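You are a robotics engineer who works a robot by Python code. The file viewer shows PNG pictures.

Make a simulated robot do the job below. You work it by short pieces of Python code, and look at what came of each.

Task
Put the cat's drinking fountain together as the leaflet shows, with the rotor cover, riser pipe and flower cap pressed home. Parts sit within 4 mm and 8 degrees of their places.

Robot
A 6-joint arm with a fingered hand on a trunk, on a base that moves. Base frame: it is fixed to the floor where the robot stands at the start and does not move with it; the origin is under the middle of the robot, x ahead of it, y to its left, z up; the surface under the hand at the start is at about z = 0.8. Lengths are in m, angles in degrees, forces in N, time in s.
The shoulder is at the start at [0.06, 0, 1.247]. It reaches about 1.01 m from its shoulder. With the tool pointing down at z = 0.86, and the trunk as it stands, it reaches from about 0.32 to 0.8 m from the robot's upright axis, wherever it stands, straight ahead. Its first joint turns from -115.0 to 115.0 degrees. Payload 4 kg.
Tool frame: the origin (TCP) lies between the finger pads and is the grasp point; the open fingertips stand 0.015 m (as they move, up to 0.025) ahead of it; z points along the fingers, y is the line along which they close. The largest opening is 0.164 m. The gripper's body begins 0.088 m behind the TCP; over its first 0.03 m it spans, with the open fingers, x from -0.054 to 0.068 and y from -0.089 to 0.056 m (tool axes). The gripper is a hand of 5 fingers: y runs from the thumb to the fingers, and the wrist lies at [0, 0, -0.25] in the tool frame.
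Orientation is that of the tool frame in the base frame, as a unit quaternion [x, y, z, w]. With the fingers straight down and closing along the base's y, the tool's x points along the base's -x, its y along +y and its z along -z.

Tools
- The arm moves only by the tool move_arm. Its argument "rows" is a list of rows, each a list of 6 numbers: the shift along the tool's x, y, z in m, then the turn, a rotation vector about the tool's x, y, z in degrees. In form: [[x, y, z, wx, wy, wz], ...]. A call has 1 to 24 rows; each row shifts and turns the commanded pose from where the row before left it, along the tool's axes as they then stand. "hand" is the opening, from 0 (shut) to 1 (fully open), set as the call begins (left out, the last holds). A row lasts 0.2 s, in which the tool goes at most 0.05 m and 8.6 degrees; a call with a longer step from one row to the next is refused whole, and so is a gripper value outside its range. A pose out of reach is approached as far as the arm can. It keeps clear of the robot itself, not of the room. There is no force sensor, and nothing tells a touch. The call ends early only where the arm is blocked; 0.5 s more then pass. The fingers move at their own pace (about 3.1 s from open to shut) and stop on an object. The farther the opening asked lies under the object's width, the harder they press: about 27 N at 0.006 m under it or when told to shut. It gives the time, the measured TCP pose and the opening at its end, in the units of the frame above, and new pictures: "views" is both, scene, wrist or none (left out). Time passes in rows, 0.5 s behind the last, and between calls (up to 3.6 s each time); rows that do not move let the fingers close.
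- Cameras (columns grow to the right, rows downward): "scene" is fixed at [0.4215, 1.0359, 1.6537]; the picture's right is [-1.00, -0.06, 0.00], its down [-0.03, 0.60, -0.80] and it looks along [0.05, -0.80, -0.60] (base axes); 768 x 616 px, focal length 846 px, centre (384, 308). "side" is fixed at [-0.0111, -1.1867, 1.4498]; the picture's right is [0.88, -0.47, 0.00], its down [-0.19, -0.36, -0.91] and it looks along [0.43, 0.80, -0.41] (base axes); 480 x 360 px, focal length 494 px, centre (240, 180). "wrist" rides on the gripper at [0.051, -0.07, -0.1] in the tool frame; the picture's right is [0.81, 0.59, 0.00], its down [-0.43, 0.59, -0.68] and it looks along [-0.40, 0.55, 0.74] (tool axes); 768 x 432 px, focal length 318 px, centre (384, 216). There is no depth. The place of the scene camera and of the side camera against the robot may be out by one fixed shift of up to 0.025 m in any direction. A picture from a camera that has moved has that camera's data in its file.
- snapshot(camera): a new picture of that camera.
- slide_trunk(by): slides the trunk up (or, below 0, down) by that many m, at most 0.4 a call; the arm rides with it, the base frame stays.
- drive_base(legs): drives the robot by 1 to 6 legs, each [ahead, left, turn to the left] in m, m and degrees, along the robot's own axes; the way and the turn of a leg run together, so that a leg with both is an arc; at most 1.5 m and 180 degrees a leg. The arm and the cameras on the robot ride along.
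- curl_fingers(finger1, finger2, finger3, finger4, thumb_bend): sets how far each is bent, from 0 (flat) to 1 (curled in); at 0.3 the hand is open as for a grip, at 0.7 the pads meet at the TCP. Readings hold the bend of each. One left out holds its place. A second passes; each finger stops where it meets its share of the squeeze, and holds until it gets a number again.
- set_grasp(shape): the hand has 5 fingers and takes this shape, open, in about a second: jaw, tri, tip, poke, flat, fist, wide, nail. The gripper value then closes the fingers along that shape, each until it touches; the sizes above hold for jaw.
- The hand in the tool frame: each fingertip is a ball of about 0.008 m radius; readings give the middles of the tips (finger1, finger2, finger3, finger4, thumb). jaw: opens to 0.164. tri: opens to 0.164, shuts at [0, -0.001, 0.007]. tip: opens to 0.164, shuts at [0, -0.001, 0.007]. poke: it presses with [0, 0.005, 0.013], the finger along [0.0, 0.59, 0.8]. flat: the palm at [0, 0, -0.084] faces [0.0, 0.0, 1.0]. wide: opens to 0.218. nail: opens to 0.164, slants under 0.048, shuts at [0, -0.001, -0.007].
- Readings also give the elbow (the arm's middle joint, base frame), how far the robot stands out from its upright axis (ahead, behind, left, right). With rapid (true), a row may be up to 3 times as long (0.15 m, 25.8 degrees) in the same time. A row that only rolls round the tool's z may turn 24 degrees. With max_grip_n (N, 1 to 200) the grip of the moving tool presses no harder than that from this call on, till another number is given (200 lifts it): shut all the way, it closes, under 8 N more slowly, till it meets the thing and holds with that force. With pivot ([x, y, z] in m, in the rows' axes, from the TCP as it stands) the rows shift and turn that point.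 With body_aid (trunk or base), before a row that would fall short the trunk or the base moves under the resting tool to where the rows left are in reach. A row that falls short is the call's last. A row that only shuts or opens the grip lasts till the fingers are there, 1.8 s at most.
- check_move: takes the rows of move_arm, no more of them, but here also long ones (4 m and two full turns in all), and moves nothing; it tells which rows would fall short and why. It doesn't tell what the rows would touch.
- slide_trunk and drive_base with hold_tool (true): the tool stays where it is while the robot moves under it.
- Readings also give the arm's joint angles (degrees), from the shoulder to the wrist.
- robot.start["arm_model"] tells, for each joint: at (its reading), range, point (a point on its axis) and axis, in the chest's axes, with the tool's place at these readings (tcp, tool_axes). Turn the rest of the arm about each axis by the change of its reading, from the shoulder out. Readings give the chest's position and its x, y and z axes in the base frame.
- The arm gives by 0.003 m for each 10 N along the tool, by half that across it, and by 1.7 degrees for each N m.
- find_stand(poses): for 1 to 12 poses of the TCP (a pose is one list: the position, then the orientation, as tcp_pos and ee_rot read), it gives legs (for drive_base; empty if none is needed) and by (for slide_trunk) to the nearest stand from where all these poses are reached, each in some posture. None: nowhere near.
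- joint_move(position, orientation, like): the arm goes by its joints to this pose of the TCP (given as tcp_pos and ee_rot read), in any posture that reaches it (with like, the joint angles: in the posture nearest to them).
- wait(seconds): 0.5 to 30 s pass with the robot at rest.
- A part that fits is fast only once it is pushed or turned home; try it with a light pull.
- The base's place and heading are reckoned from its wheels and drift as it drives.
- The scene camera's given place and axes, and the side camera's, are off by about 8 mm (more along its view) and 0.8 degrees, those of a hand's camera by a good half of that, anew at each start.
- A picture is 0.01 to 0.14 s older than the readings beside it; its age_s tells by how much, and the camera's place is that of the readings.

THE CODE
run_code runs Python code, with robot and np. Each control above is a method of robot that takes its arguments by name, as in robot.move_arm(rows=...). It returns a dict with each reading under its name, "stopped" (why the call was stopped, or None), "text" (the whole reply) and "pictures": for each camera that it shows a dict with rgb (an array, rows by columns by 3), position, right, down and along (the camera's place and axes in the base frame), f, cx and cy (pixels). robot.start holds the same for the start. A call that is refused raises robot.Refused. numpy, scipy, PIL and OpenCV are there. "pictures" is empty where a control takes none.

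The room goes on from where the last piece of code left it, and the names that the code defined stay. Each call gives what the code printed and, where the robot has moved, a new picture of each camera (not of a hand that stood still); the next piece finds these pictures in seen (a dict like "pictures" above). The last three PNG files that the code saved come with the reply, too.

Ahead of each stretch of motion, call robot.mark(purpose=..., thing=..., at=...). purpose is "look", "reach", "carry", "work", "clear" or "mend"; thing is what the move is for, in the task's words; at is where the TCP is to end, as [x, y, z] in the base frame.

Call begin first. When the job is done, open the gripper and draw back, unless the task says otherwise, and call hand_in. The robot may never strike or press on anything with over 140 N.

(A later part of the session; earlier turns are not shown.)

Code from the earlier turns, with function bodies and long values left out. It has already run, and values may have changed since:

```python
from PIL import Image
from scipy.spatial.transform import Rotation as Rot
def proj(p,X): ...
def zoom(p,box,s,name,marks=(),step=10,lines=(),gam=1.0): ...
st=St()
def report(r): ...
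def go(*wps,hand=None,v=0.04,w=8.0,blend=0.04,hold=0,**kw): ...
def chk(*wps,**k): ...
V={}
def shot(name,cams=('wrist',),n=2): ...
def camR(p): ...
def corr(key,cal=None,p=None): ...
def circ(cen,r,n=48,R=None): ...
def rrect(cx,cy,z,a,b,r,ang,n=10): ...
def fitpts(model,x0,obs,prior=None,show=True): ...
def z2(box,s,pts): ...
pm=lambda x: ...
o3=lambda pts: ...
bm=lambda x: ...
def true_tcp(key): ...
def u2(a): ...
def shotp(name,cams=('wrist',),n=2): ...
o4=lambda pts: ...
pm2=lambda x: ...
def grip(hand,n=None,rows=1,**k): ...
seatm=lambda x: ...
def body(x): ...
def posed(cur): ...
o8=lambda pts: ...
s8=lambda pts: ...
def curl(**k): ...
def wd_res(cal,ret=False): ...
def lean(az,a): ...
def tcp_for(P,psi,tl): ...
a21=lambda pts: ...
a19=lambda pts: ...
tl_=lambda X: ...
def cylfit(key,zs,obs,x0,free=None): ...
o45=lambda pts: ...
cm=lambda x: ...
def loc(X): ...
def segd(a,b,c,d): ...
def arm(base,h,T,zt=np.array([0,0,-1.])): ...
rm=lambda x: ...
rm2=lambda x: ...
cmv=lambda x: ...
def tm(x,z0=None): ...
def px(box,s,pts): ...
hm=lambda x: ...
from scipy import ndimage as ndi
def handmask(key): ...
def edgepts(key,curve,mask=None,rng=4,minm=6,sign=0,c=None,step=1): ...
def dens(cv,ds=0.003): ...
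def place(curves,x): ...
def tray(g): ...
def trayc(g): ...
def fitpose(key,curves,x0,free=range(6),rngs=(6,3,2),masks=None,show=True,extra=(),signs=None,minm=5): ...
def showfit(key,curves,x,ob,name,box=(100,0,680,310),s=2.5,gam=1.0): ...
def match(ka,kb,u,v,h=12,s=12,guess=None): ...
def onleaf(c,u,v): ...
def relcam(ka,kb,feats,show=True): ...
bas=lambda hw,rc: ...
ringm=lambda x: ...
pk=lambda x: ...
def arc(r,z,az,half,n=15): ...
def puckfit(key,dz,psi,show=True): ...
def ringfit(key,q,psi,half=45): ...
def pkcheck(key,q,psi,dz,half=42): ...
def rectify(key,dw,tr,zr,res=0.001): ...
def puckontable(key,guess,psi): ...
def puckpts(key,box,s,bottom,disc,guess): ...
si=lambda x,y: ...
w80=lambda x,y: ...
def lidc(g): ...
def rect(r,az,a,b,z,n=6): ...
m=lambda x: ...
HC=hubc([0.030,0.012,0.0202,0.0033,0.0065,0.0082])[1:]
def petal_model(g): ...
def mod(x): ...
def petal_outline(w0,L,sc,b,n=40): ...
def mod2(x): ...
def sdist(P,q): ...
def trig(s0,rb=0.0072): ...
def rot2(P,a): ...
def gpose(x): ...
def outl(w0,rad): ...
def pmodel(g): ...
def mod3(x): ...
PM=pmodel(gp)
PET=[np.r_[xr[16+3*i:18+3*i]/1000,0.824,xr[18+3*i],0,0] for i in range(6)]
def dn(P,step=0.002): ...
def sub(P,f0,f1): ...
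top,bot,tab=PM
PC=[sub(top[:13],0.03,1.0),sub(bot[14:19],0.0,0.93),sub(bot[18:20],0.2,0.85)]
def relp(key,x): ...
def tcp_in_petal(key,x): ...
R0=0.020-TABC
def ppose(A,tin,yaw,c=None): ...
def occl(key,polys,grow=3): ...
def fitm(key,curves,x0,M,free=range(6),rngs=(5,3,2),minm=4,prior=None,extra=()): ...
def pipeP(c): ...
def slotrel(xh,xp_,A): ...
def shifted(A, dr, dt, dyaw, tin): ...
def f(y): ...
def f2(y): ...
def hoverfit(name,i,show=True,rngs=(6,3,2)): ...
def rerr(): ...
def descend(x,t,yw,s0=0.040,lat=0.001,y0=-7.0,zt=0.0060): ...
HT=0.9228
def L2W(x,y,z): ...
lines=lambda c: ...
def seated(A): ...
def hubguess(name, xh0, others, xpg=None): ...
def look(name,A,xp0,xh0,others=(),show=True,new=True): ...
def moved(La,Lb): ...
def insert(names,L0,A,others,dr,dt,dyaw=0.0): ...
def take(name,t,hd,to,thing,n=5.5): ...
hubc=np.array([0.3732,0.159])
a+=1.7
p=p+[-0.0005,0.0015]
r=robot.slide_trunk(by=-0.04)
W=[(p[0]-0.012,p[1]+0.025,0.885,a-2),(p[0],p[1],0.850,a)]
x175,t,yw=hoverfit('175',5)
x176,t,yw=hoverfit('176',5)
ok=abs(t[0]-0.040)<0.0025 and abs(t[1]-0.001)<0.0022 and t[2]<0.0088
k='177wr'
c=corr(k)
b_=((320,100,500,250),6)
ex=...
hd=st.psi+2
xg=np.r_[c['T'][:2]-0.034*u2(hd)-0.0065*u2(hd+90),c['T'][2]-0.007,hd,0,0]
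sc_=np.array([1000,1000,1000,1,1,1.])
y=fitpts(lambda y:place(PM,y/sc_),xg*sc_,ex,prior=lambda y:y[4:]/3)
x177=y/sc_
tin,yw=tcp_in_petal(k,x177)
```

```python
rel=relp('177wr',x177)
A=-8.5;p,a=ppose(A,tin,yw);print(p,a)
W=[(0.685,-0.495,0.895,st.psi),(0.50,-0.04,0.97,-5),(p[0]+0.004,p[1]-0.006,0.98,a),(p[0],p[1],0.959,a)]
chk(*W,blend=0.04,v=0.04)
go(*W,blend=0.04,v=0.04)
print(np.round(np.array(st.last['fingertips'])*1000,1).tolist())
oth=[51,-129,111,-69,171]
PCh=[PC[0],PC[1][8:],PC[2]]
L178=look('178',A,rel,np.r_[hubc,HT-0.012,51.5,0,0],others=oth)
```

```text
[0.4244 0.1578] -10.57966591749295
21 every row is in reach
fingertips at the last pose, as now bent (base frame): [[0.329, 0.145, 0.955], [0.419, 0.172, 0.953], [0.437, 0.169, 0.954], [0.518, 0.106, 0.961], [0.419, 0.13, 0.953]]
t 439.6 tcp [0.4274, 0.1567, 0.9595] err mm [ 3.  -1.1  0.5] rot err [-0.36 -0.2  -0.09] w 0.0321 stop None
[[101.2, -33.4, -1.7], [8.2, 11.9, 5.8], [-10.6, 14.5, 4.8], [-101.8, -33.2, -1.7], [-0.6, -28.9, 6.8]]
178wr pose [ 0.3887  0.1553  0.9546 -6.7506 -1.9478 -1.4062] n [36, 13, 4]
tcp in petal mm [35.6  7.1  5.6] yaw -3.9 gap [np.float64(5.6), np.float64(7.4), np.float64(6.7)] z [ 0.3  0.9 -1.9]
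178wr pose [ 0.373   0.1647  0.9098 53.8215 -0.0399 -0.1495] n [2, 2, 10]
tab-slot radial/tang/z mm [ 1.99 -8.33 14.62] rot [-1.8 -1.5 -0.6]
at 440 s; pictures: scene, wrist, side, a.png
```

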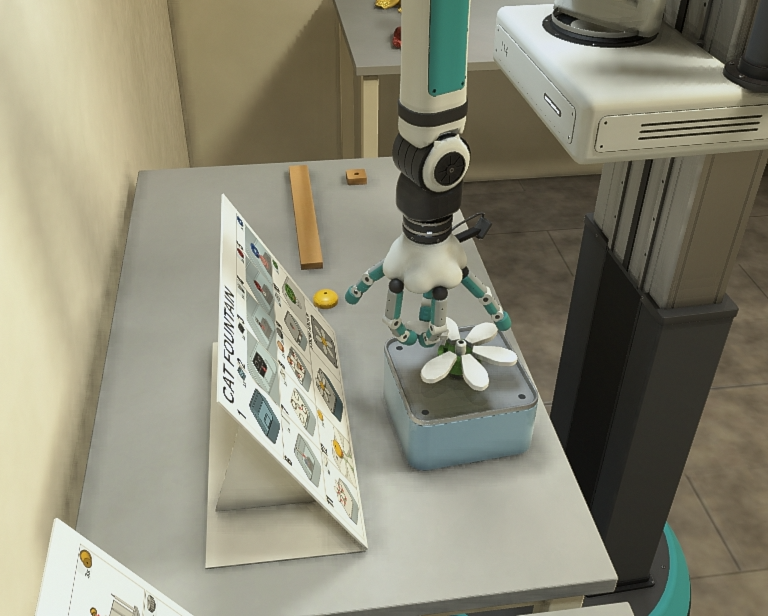

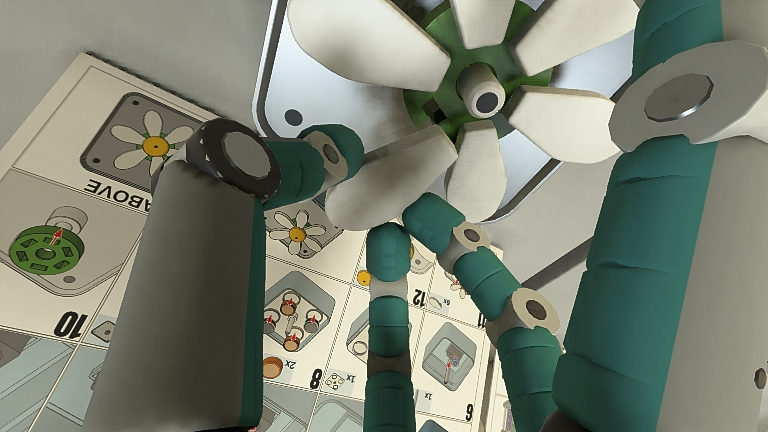

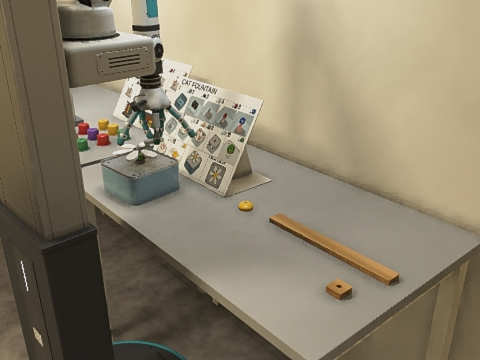

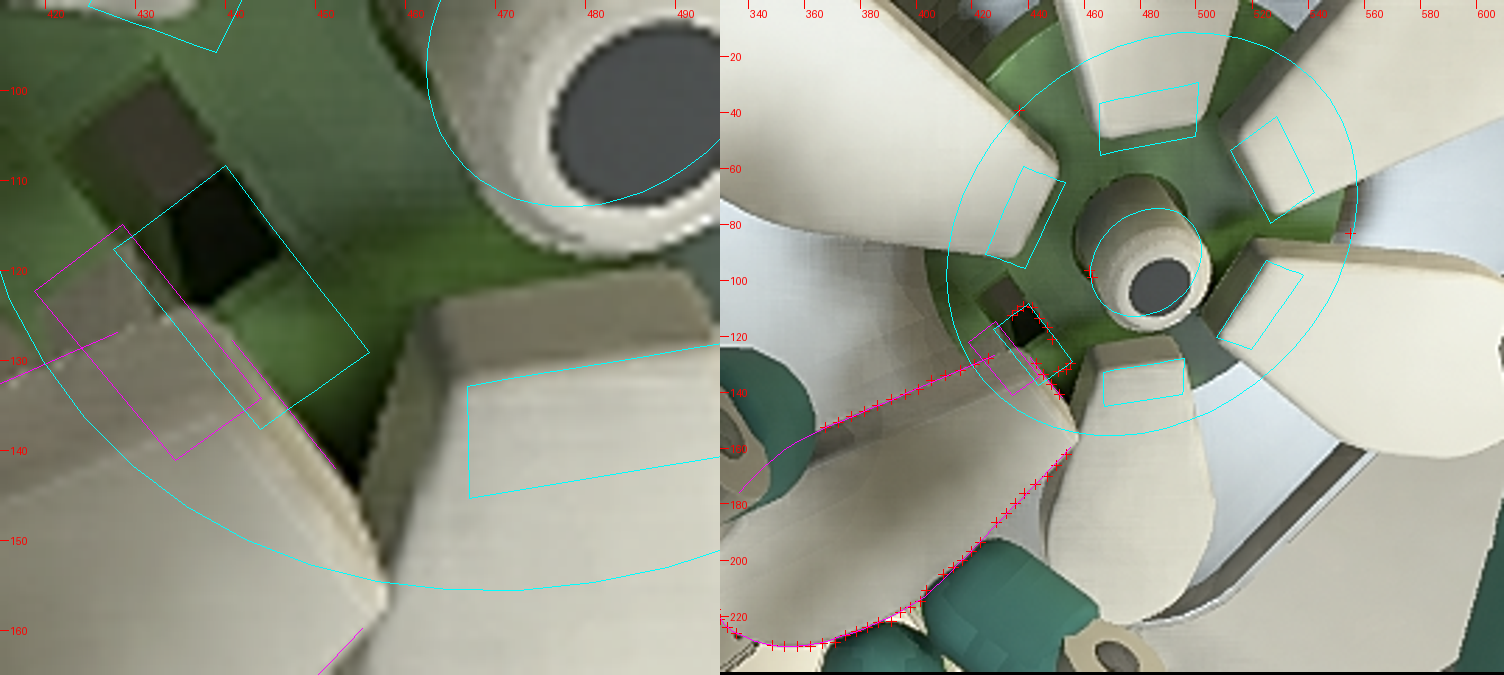

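```python
zoom(V['178wr'],(395,0,565,160),8,'a.png',gam=.6)
```

```text
at 440 s; pictures: a.png
```

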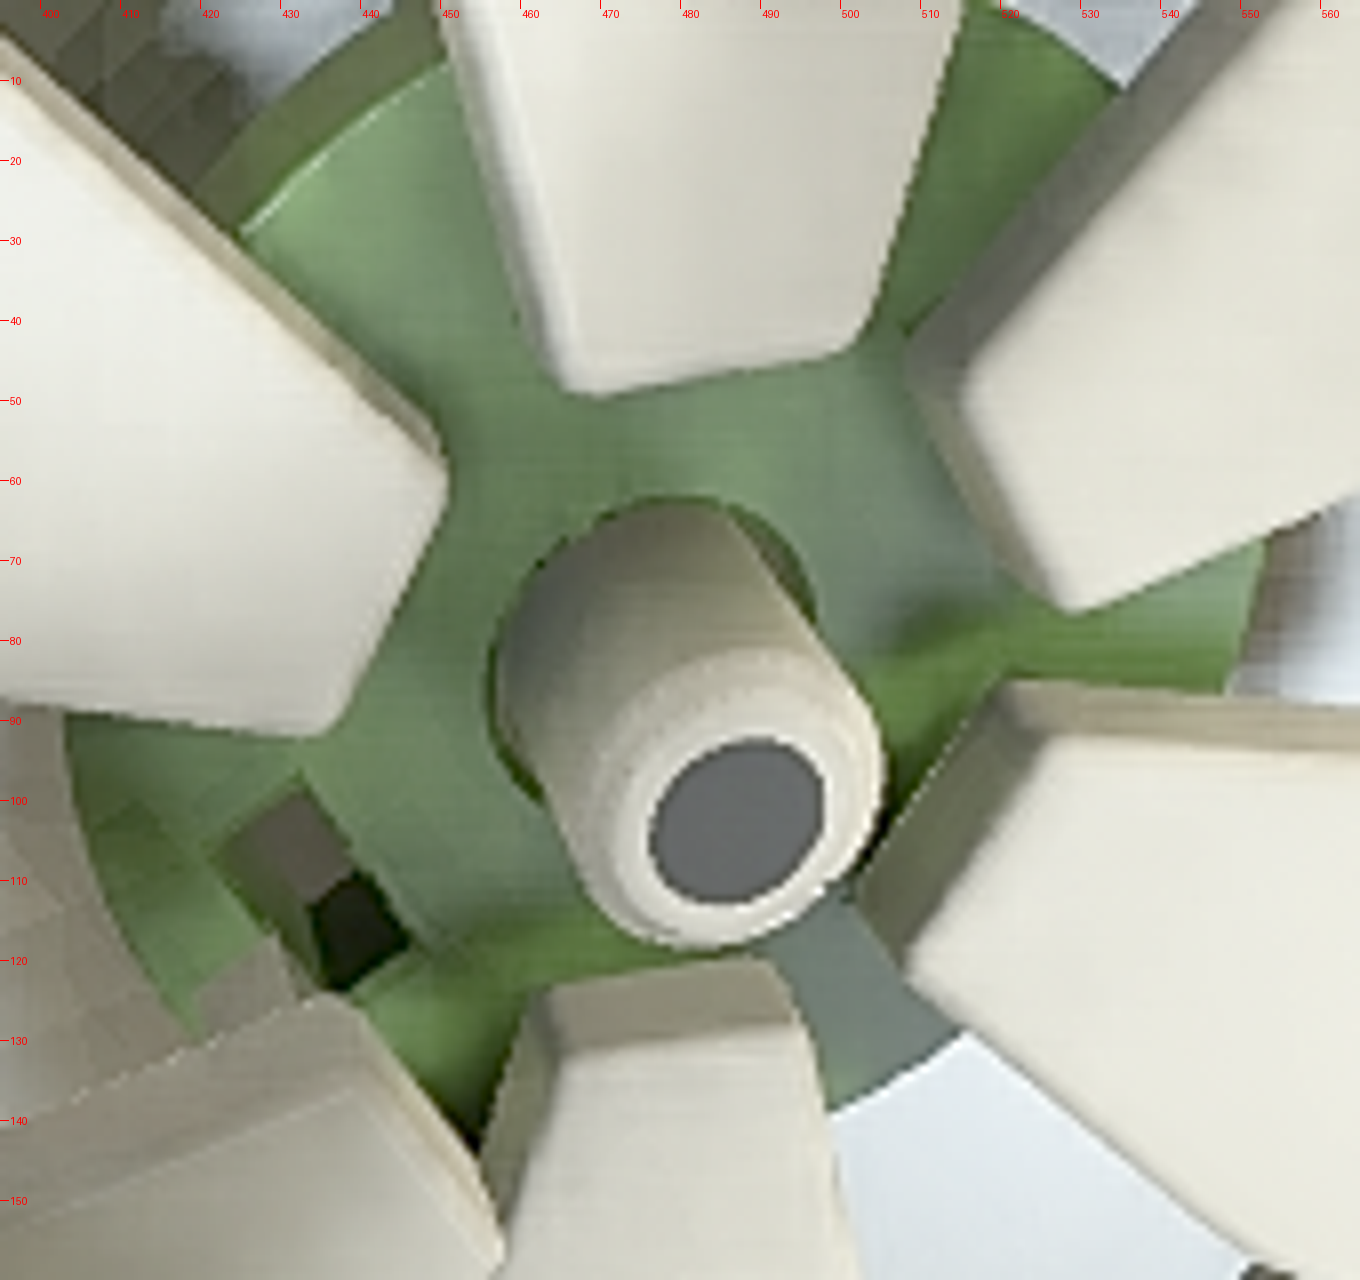

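```python
k='178wr';c=corr(k);b_=((395,0,565,160),8)
si=2+int(np.argmin([np.linalg.norm(place(HC,np.r_[0,0,0,51.5,0,0])[i][:,:2].mean(0)-0.02*u2(-8.5)) for i in range(2,8)]));print(si)
ex=[(k,0,px(*b_,[(245,228),(340,137),(440,63),(1000,8),(1060,42),(1115,88),(1264,550),(1248,620),(1230,685),(960,1034),(900,1076),(838,1108),(64,725),(76,820),(118,925),(165,1000)])),
(k,1,px(*b_,[(815,600),(790,540),(740,505),(680,496),(610,515),(550,560),(505,620),(486,690),(500,760),(535,800)])),
(k,si,px(*b_,[(270,793),(230,828),(330,815),(380,880),(410,920),(395,968),(360,990),(225,885),(255,925)]))]
y=fitpts(lambda y:place(HC,y/sc_),np.r_[hubc*1000,910.8,51.5,0,0],ex,prior=lambda y:y[4:]/1.0)
h178=y/sc_;d,e=slotrel(h178,L178['xp'],h178[3]-60)
zoom(V[k],(405,85,485,165),11,'a.png',gam=.6,lines=[proj(c,q) for q in place(PC+[tab],L178['xp'])]+[(proj(c,q),(0,255,255)) for q in place(HC,h178)])
```

```text
7
fit [371.7232 158.5158 910.8984  51.2827  -0.3494   0.1977] rms 0.35 n 37
tab-slot radial/tang/z mm [ 2.5  -1.17 13.6 ] rot [-1.4 -1.8  2. ]
at 440 s; pictures: a.png
```

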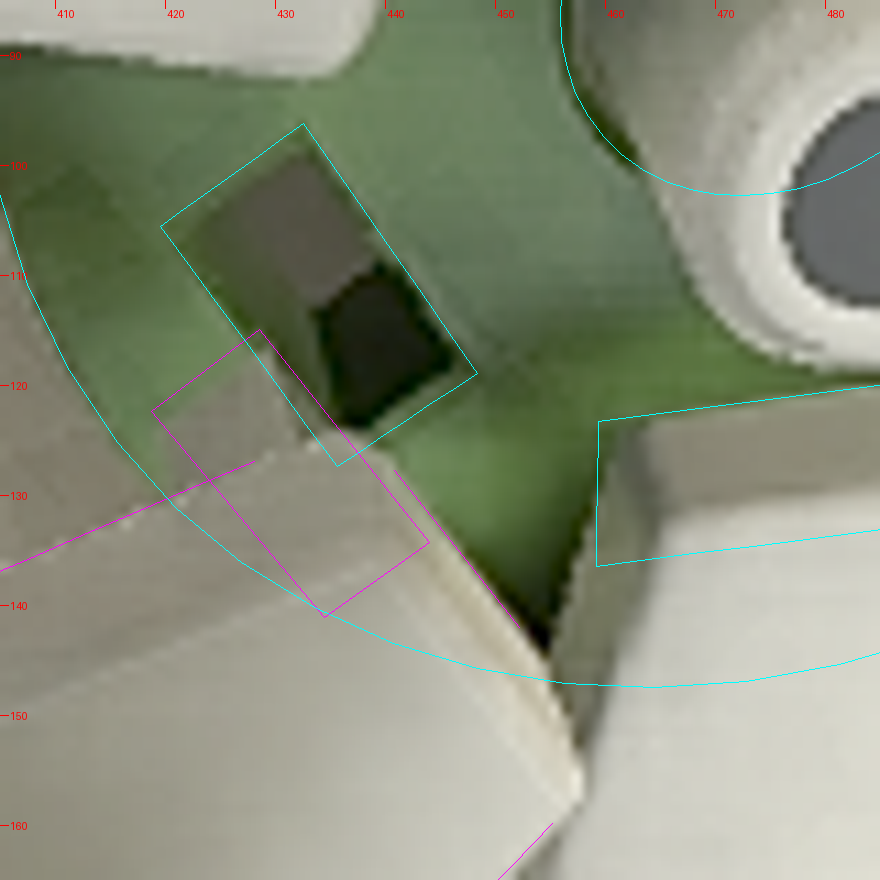

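```python
BORE=[circ([0,0,0],0.0039,n=32)]
def findbore(k,c0,z=0.9412):
    c=corr(k);a=V[k]['rgb'].astype(float).mean(2);best=None
    ri=circ([0,0,0],0.0030,n=24);ro=circ([0,0,0],0.0048,n=24)
    for dx in np.arange(-5,5.1,0.25):
        for dy in np.arange(-5,5.1,0.25):
            o=np.r_[c0[0]+dx/1000,c0[1]+dy/1000,z];U=proj(c,ri+o);W_=proj(c,ro+o)
            s=ndi.map_coordinates(a,[W_[:,1]-.5,W_[:,0]-.5],order=1).mean()-ndi.map_coordinates(a,[U[:,1]-.5,U[:,0]-.5],order=1).mean()
            if best is None or s>best[0]:best=(s,o)
    x,ob=fitm(k,BORE,np.r_[best[1],0,0,0],None,free=[0,1],rngs=(2,),minm=4)
    return x[:3]
b178=findbore('178wr',hubc);hoff=h178[:2]-b178[:2];print(hoff)
def hubguess(name,xh0,others,xpg=None):
    b=findbore(name+'wr',hubc);return np.r_[b[:2]+hoff,xh0[2:]]
p,a=shifted(-8.5,-0.0025,0.0006,-1.5,L178['tin']);e=rerr()
p=p+0.45*e[:2]
go((p[0],p[1],st.p[2]-0.0088,a),v=0.004)
L179=look('179',-8.5,L178['rel'],np.r_[h178[:4],0,0],others=oth)
```

```text
178wr pose [0.3719 0.1591 0.9412 0.     0.     0.    ] n [32]
[-0.0001 -0.0006]
t 440.6 tcp [0.4233, 0.1558, 0.9507] err mm [-0.1 -1.7  0.5] rot err [-0.38 -0.31  0.02] w 0.0321 stop None
179wr pose [ 0.3883  0.1539  0.9448 -8.1202 -2.0013 -1.4535] n [38, 13, 4]
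tcp in petal mm [35.5  7.2  5.5] yaw -3.9 gap [np.float64(5.7), np.float64(7.5), np.float64(6.6)] z [ 0.2  0.7 -2. ]
179wr pose [0.3728 0.1586 0.9412 0.     0.     0.    ] n [23]
179wr pose [ 0.3728  0.1583  0.9103 51.5932 -0.1935 -0.0452] n [8, 14, 3]
tab-slot radial/tang/z mm [ 1.37 -2.64  4.31] rot [-1.6 -1.7  0.3]
at 441 s; pictures: scene, wrist, side, a.png
```

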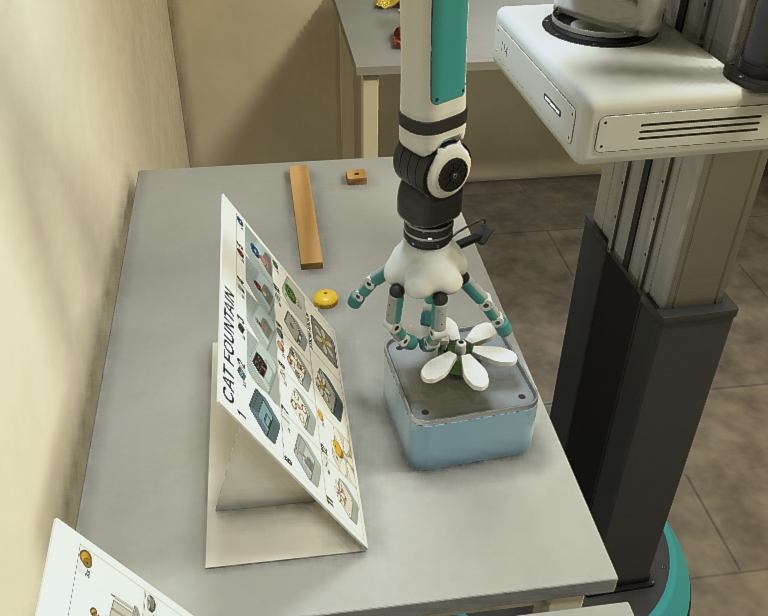

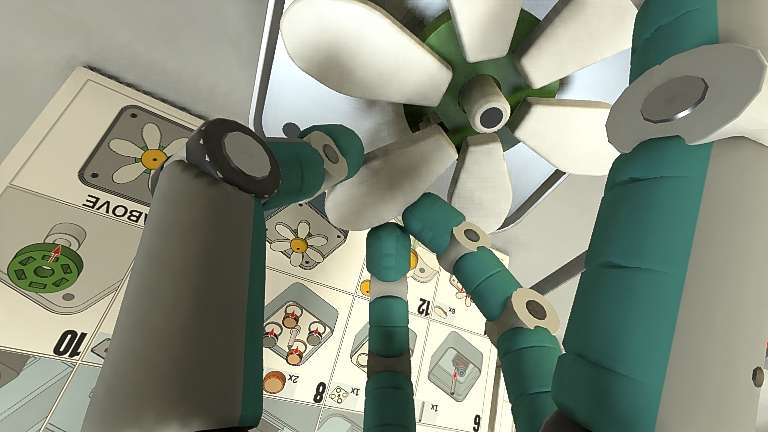

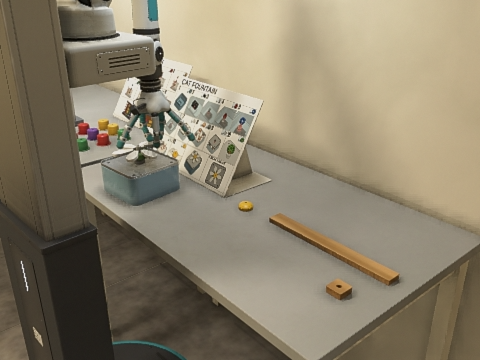

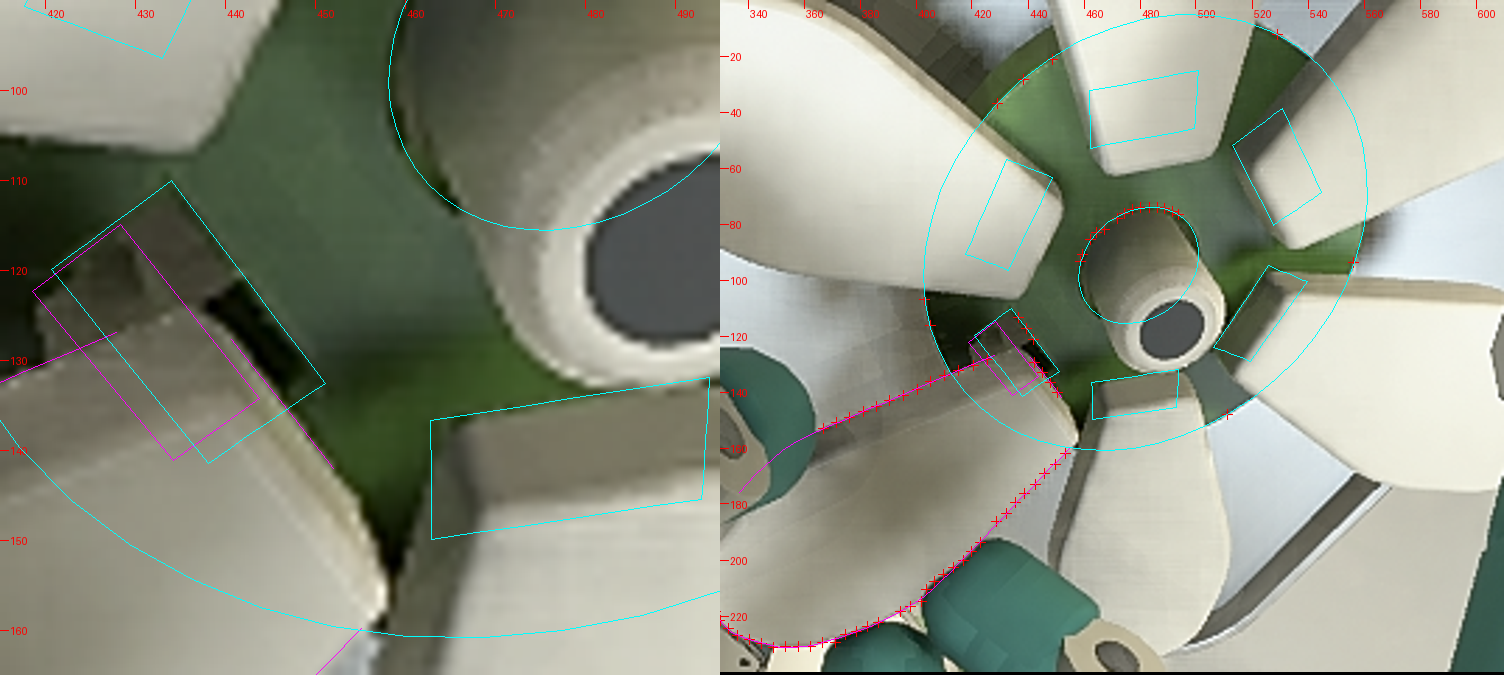

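```python
p,a=shifted(-8.5,-0.0013,0.0019,0.0,L179['tin']);e=rerr()
p=p+0.3*e[:2]
go((p[0],p[1],st.p[2]-0.0024,a),v=0.003)
L180=look('180',-8.5,L179['rel'],np.r_[L179['xh'][:4],0,0],others=oth)
zoom(V['180wr'],(405,95,465,150),14,'b.png',gam=.5)
```

```text
t 441.6 tcp [0.4237, 0.1579, 0.949] err mm [ 1.3 -1.1  1.2] rot err [-0.38 -0.31  0.02] w 0.0321 stop None
180wr pose [ 0.3894  0.1556  0.9419 -8.3605 -1.9409 -1.6452] n [38, 13, 4]
tcp in petal mm [35.5  7.2  5.5] yaw -3.8 gap [np.float64(5.7), np.float64(7.5), np.float64(6.6)] z [ 0.2  0.7 -2. ]
180wr pose [0.3747 0.1589 0.9412 0.     0.     0.    ] n [24]
180wr pose [ 0.3747  0.1584  0.9105 16.2446 -0.0332 -0.0781] n [6, 15, 1]
tab-slot radial/tang/z mm [-1.99 -9.54  1.22] rot [ -2.   -1.4 -24.6]
at 442 s; pictures: scene, wrist, side, a.png, b.png
```

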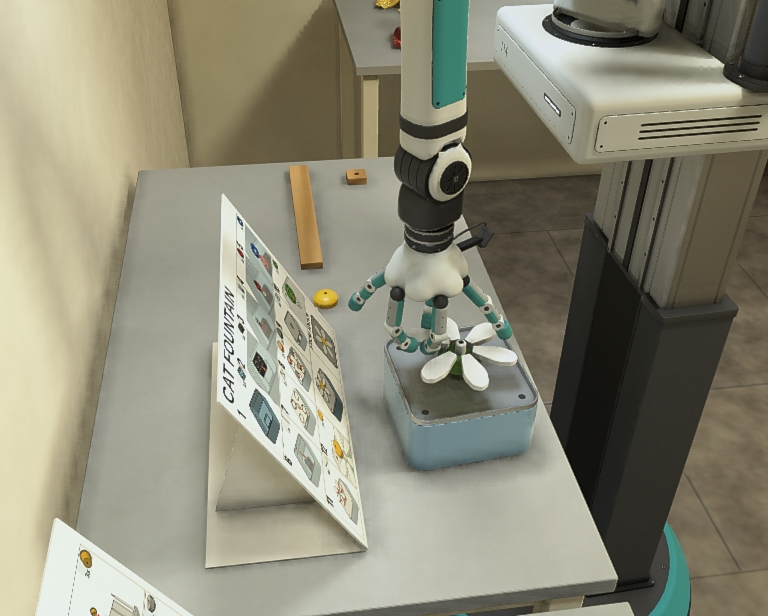

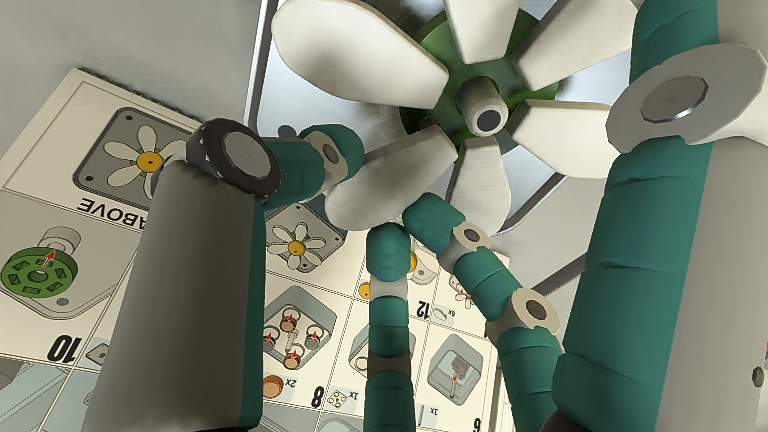

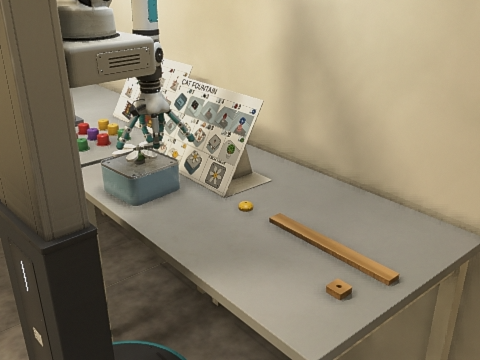

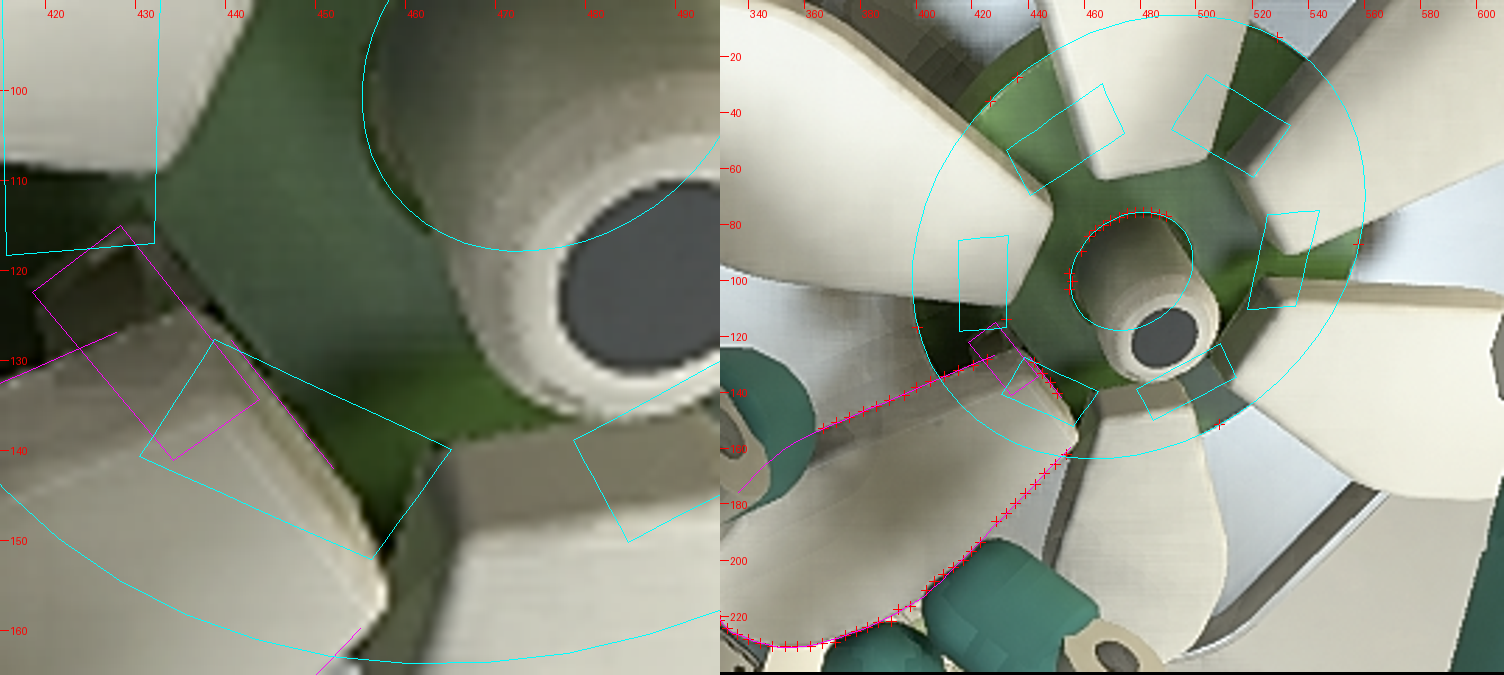

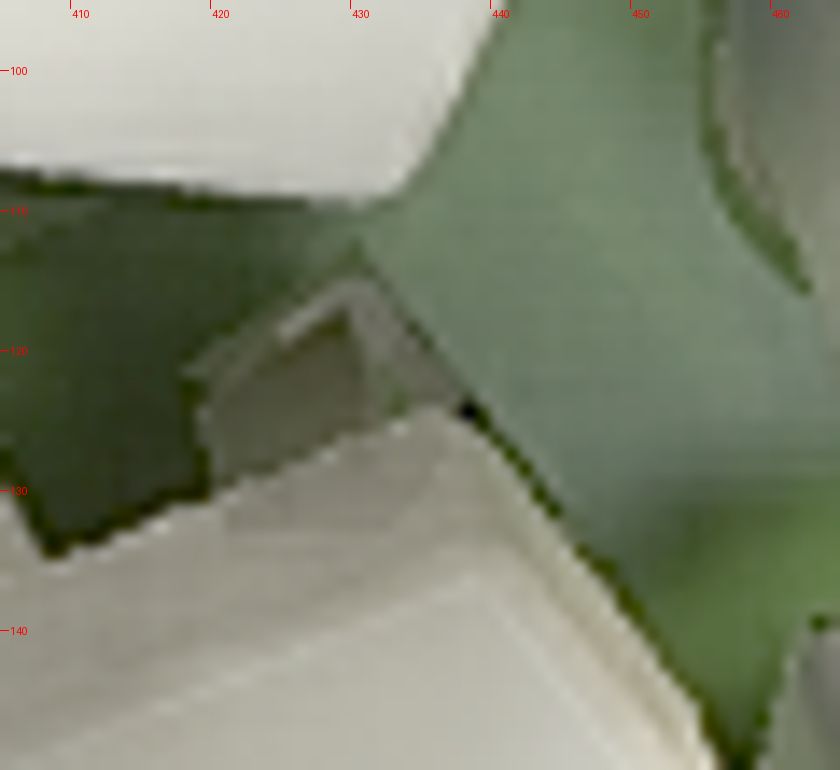

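```python
def look(name,A,xp0,xh0,others=(),show=True,new=True):
    if new:shot(name,n=3)
    k=name+'wr';c=corr(k)
    R=c['TR']@xp0[1];t=c['T']+c['TR']@xp0[0];yaw=np.degrees(np.arctan2(R[1,0],R[0,0]));yaw=A+(yaw-A+180)%360-180
    tl_=np.degrees((Rot.from_matrix(R)*Rot.from_euler('z',-yaw,degrees=True)).as_rotvec())
    xg=np.r_[t,yaw,tl_[:2]]
    xp_,ob=fitm(k,PCh,xg,None,rngs=(3,2),minm=3,prior=lambda x:np.r_[(x[4:]-xg[4:])/0.5,(x[2]-xg[2])/0.0004])
    tin,yw=tcp_in_petal(k,xp_)
    xh0=hubguess(name,xh0,others)
    oth=[np.r_[xh0[:2]+R0*u2(o),xh0[2]+0.0197,o,0,0] for o in [xh0[3]+60*np.round((o-xh0[3])/60) for o in others]]
    M=occl(k,[np.vstack(place(PM,xp_)),pipeP(xh0)]+[np.vstack(place(PM[:2],o)) for o in oth],grow=2);M[:,575:]=True
    xh,obh=fitm(k,HC,xh0,M,rngs=(3,2),prior=lambda x:np.r_[(x[4:]-xh0[4:])/0.7,(x[2]-xh0[2])/0.0015,(x[3]-xh0[3])/0.7])
    As=xh[3]+60*np.round((A-xh[3])/60)
    d,e=slotrel(xh,xp_,As)
    L=[proj(c,q) for q in place(PC+[tab],xp_)]+[(proj(c,q),(0,255,255)) for q in place(HC,xh)]
    a=zoom(V[k],(400,90,480,165),9,None,lines=L,gam=.55)
    b=zoom(V[k],(320,0,600,240),2.8,None,step=20,lines=L,marks=[(u,v,(255,0,0)) for o in obh+ob for u,v in o[2]],gam=.8)
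    S=Image.new('RGB',(a.width+b.width,a.height));S.paste(a,(0,0));S.paste(b,(a.width,0));S.save('a.png')
    return dict(xp=xp_,xh=xh,d=d,e=e,tin=tin,rel=relp(k,xp_),A=As)
L180=look('180',-8.5,L179['rel'],np.r_[L179['xh'][:3],51.4,0,0],others=oth,new=False)
p,a=shifted(-8.5,-0.0004,0.0002,0.0,L180['tin']);z=st.p[2]
go((p[0],p[1],z-0.0006,a),(p[0],p[1],z-0.0048,a),v=0.0025,blend=0.0005)
L181=look('181',-8.5,L180['rel'],np.r_[L180['xh'][:3],51.4,0,0],others=oth);dm=moved(L180,L181)
zoom(V['181wr'],(405,95,465,150),14,'b.png',gam=.5)
```

```text
180wr pose [ 0.3894  0.1556  0.9419 -8.3605 -1.9409 -1.6452] n [38, 13, 4]
tcp in petal mm [35.5  7.2  5.5] yaw -3.8 gap [np.float64(5.7), np.float64(7.5), np.float64(6.6)] z [ 0.2  0.7 -2. ]
180wr pose [0.3747 0.1589 0.9412 0.     0.     0.    ] n [24]
180wr pose [ 0.3747  0.1584  0.9106 51.3685 -0.0467 -0.0923] n [8, 22, 1]
tab-slot radial/tang/z mm [ 0.31 -1.02  1.11] rot [-1.6 -1.8  0.3]
t 442.9 tcp [0.4225, 0.1581, 0.9445] err mm [ 0.5 -1.2  1.5] rot err [-0.38 -0.31  0.02] w 0.0321 stop None
181wr pose [ 0.387   0.1583  0.9372 -9.9139 -1.9044  0.2191] n [25, 8, 4]
tcp in petal mm [34.9  6.2  6.9] yaw -2.1 gap [np.float64(4.7), np.float64(6.7), np.float64(7.6)] z [ 1.4  2.5 -0.7]
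181wr pose [0.3715 0.1589 0.9412 0.     0.     0.    ] n [20]
181wr pose [ 0.371   0.1589  0.9108 51.4009 -0.1444  0.0781] n [9, 19]
tab-slot radial/tang/z mm [ 0.66  1.03 -3.84] rot [-1.8 -0.1 -1.3]
tab moved in hand [0.38 1.79 0.48]
at 443 s; pictures: scene, wrist, side, a.png, b.png
```

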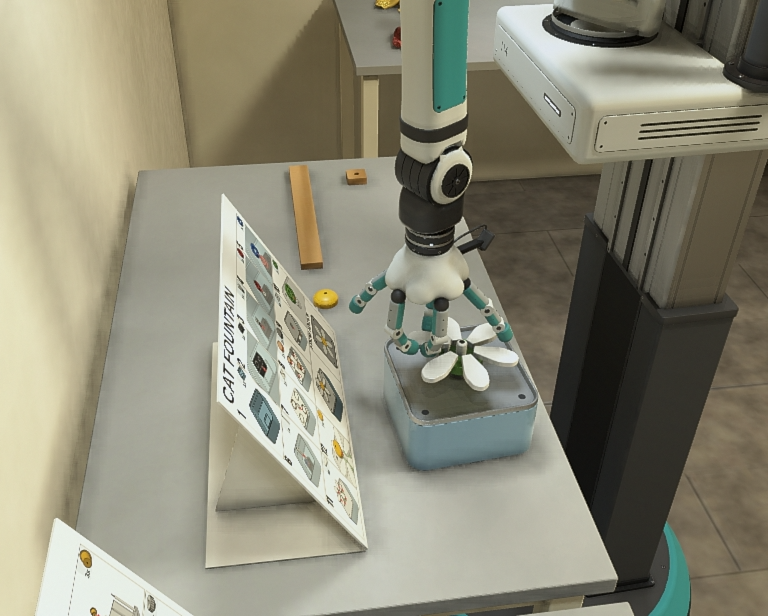

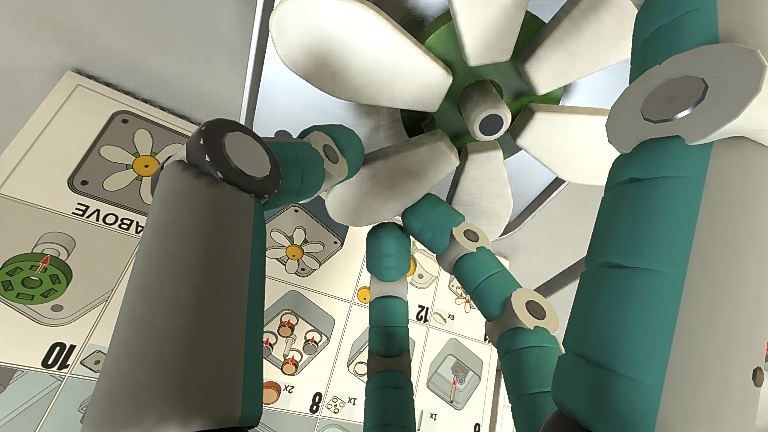

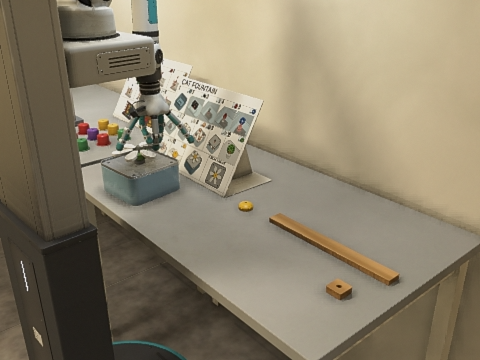

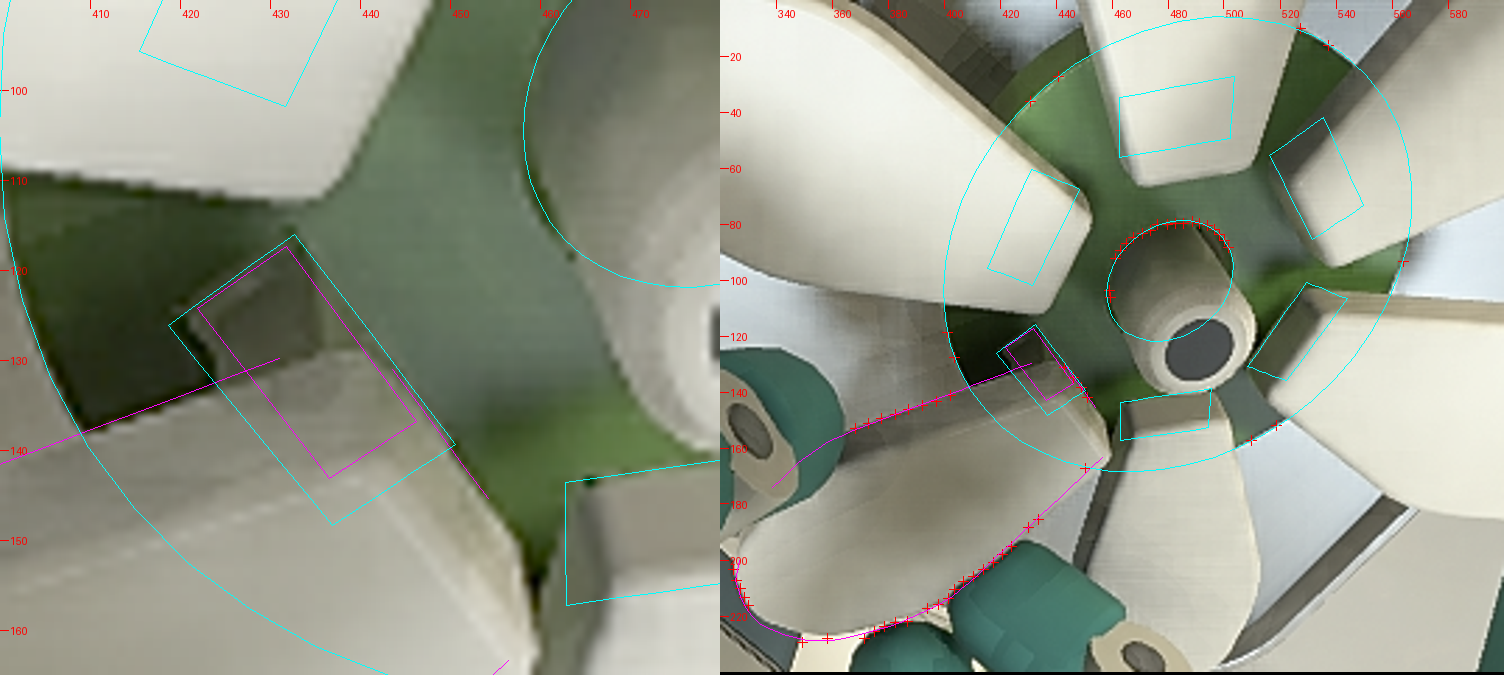

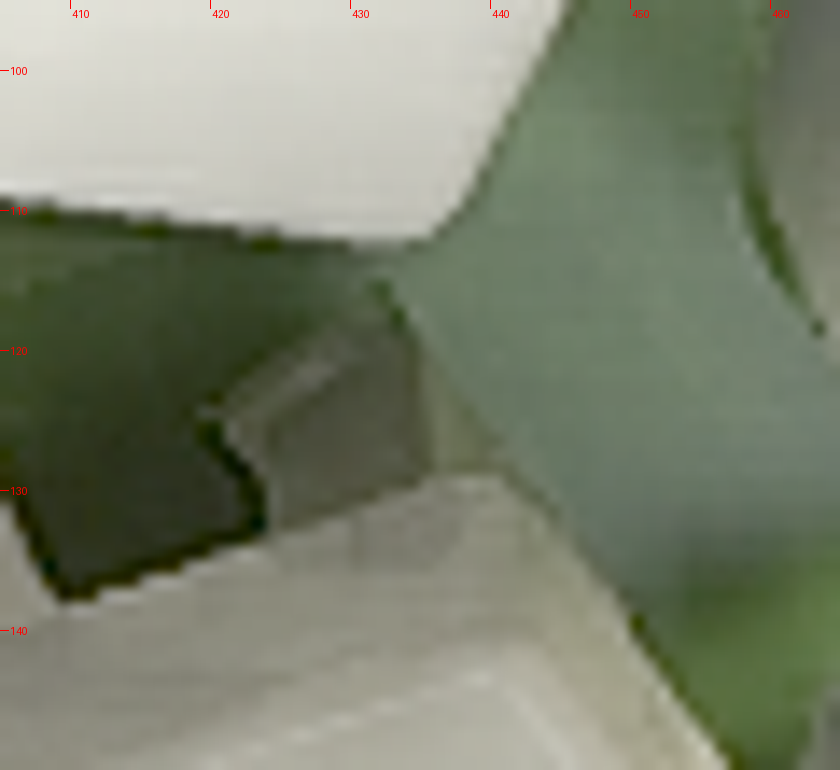

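```python
k='181wr';c=corr(k)
zoom(V[k],(320,100,500,250),7,'a.png',gam=.55,step=20)
zoom(V['180wr'],(320,100,500,250),7,'b.png',gam=.55,step=20)
print(np.round(V[k]['tips']*1000,1).tolist())
```

```text
[[100.9, -31.5, -2.2], [8.2, 11.9, 5.8], [-10.6, 14.5, 4.8], [-101.8, -33.2, -1.7], [-0.6, -28.9, 6.8]]
at 443 s; pictures: a.png, b.png
```

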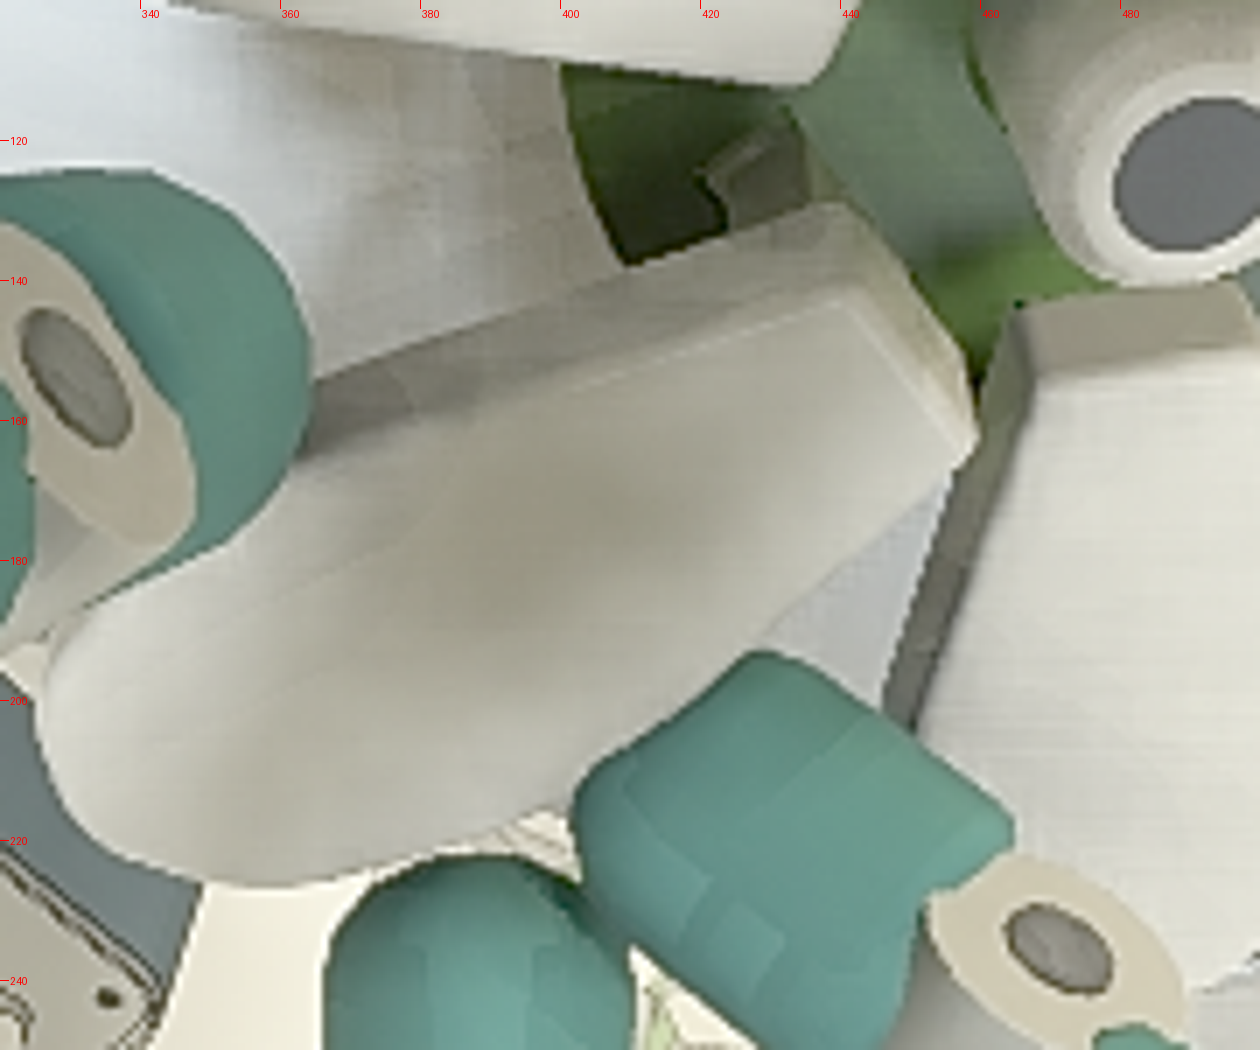

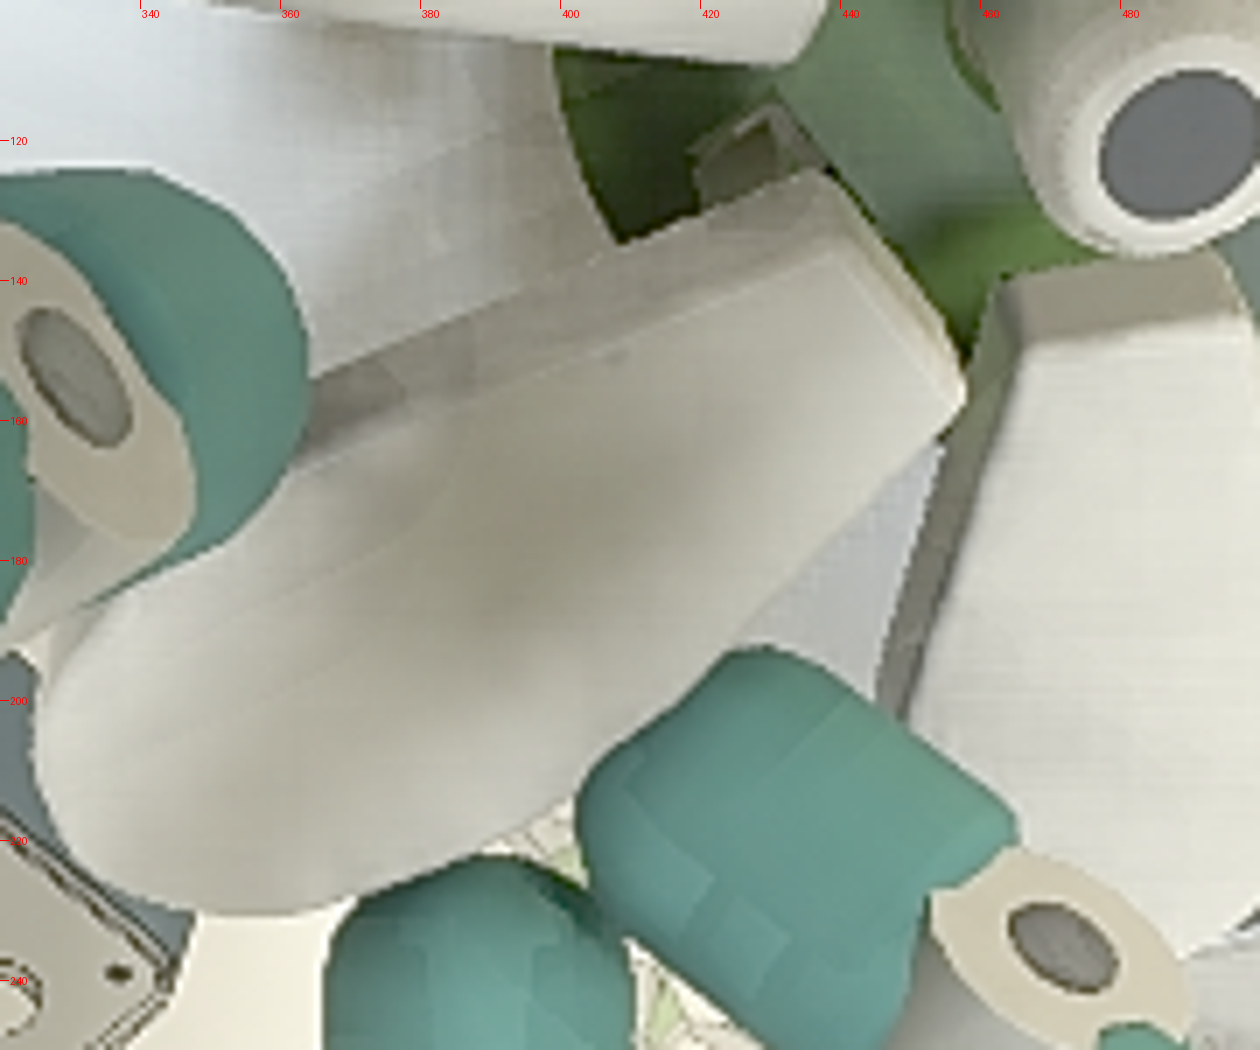

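```python
b_=((320,100,500,250),7)
P181=[(0,[(965,463),(880,535),(780,620),(520,816),(430,851),(340,878),(270,887),(200,881),(120,857),(65,805),(37,725),(45,675),(810,296),(680,341),(540,390)]),(1,[(790,211),(720,236),(620,269),(480,320),(330,375),(860,217),(905,272),(950,335)]),(2,[(790,138),(750,160),(735,172),(815,160),(835,187)])]
P180=[(0,[(955,413),(870,497),(770,593),(540,814),(450,859),(340,904),(265,915),(190,909),(120,889),(62,842),(35,770),(42,700),(800,255),(680,305),(540,367)]),(1,[(770,181),(700,212),(610,251),(480,305),(330,368),(845,192),(890,247),(935,307)]),(2,[(750,130),(715,155),(783,132),(803,158)])]
res={}
for k,P,L in(('180wr',P180,L180),('181wr',P181,L181)):
    ex=[(k,i,px(*b_,p_)) for i,p_ in P]
    y=fitpts(lambda y:place(PM,y/sc_),L['xp']*sc_,ex);x=y/sc_;res[k]=x
    tcp_in_petal(k,x);slotrel(L['xh'],x,L['xh'][3]-60)
zoom(V['181wr'],*b_,'a.png',gam=.55,step=20,lines=[proj(corr('181wr'),q) for q in place(PM,res['181wr'])]+[(proj(corr('181wr'),q),(0,255,255)) for q in place(HC,L181['xh'])])
```

```text
fit [389.4535 156.3842 940.9925  -9.5857  -1.1684  -2.5114] rms 0.55 n 27
tcp in petal mm [35.5  7.3  5.8] yaw -2.6 gap [np.float64(5.6), np.float64(7.7), np.float64(6.6)] z [ 0.4  0.7 -1.2]
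tab-slot radial/tang/z mm [ 0.51 -0.08  0.31] rot [-0.7 -2.6 -1. ]
fit [387.2823 158.5392 938.7142 -10.9564  -1.2482   2.7805] rms 0.54 n 28
tcp in petal mm [34.2  6.5  7. ] yaw -1.1 gap [np.float64(5.1), np.float64(7.0), np.float64(7.2)] z [ 1.1  3.1 -0.6]
tab-slot radial/tang/z mm [ 0.05  1.31 -2.56] rot [-1.5  2.5 -2.4]
at 443 s; pictures: a.png
```

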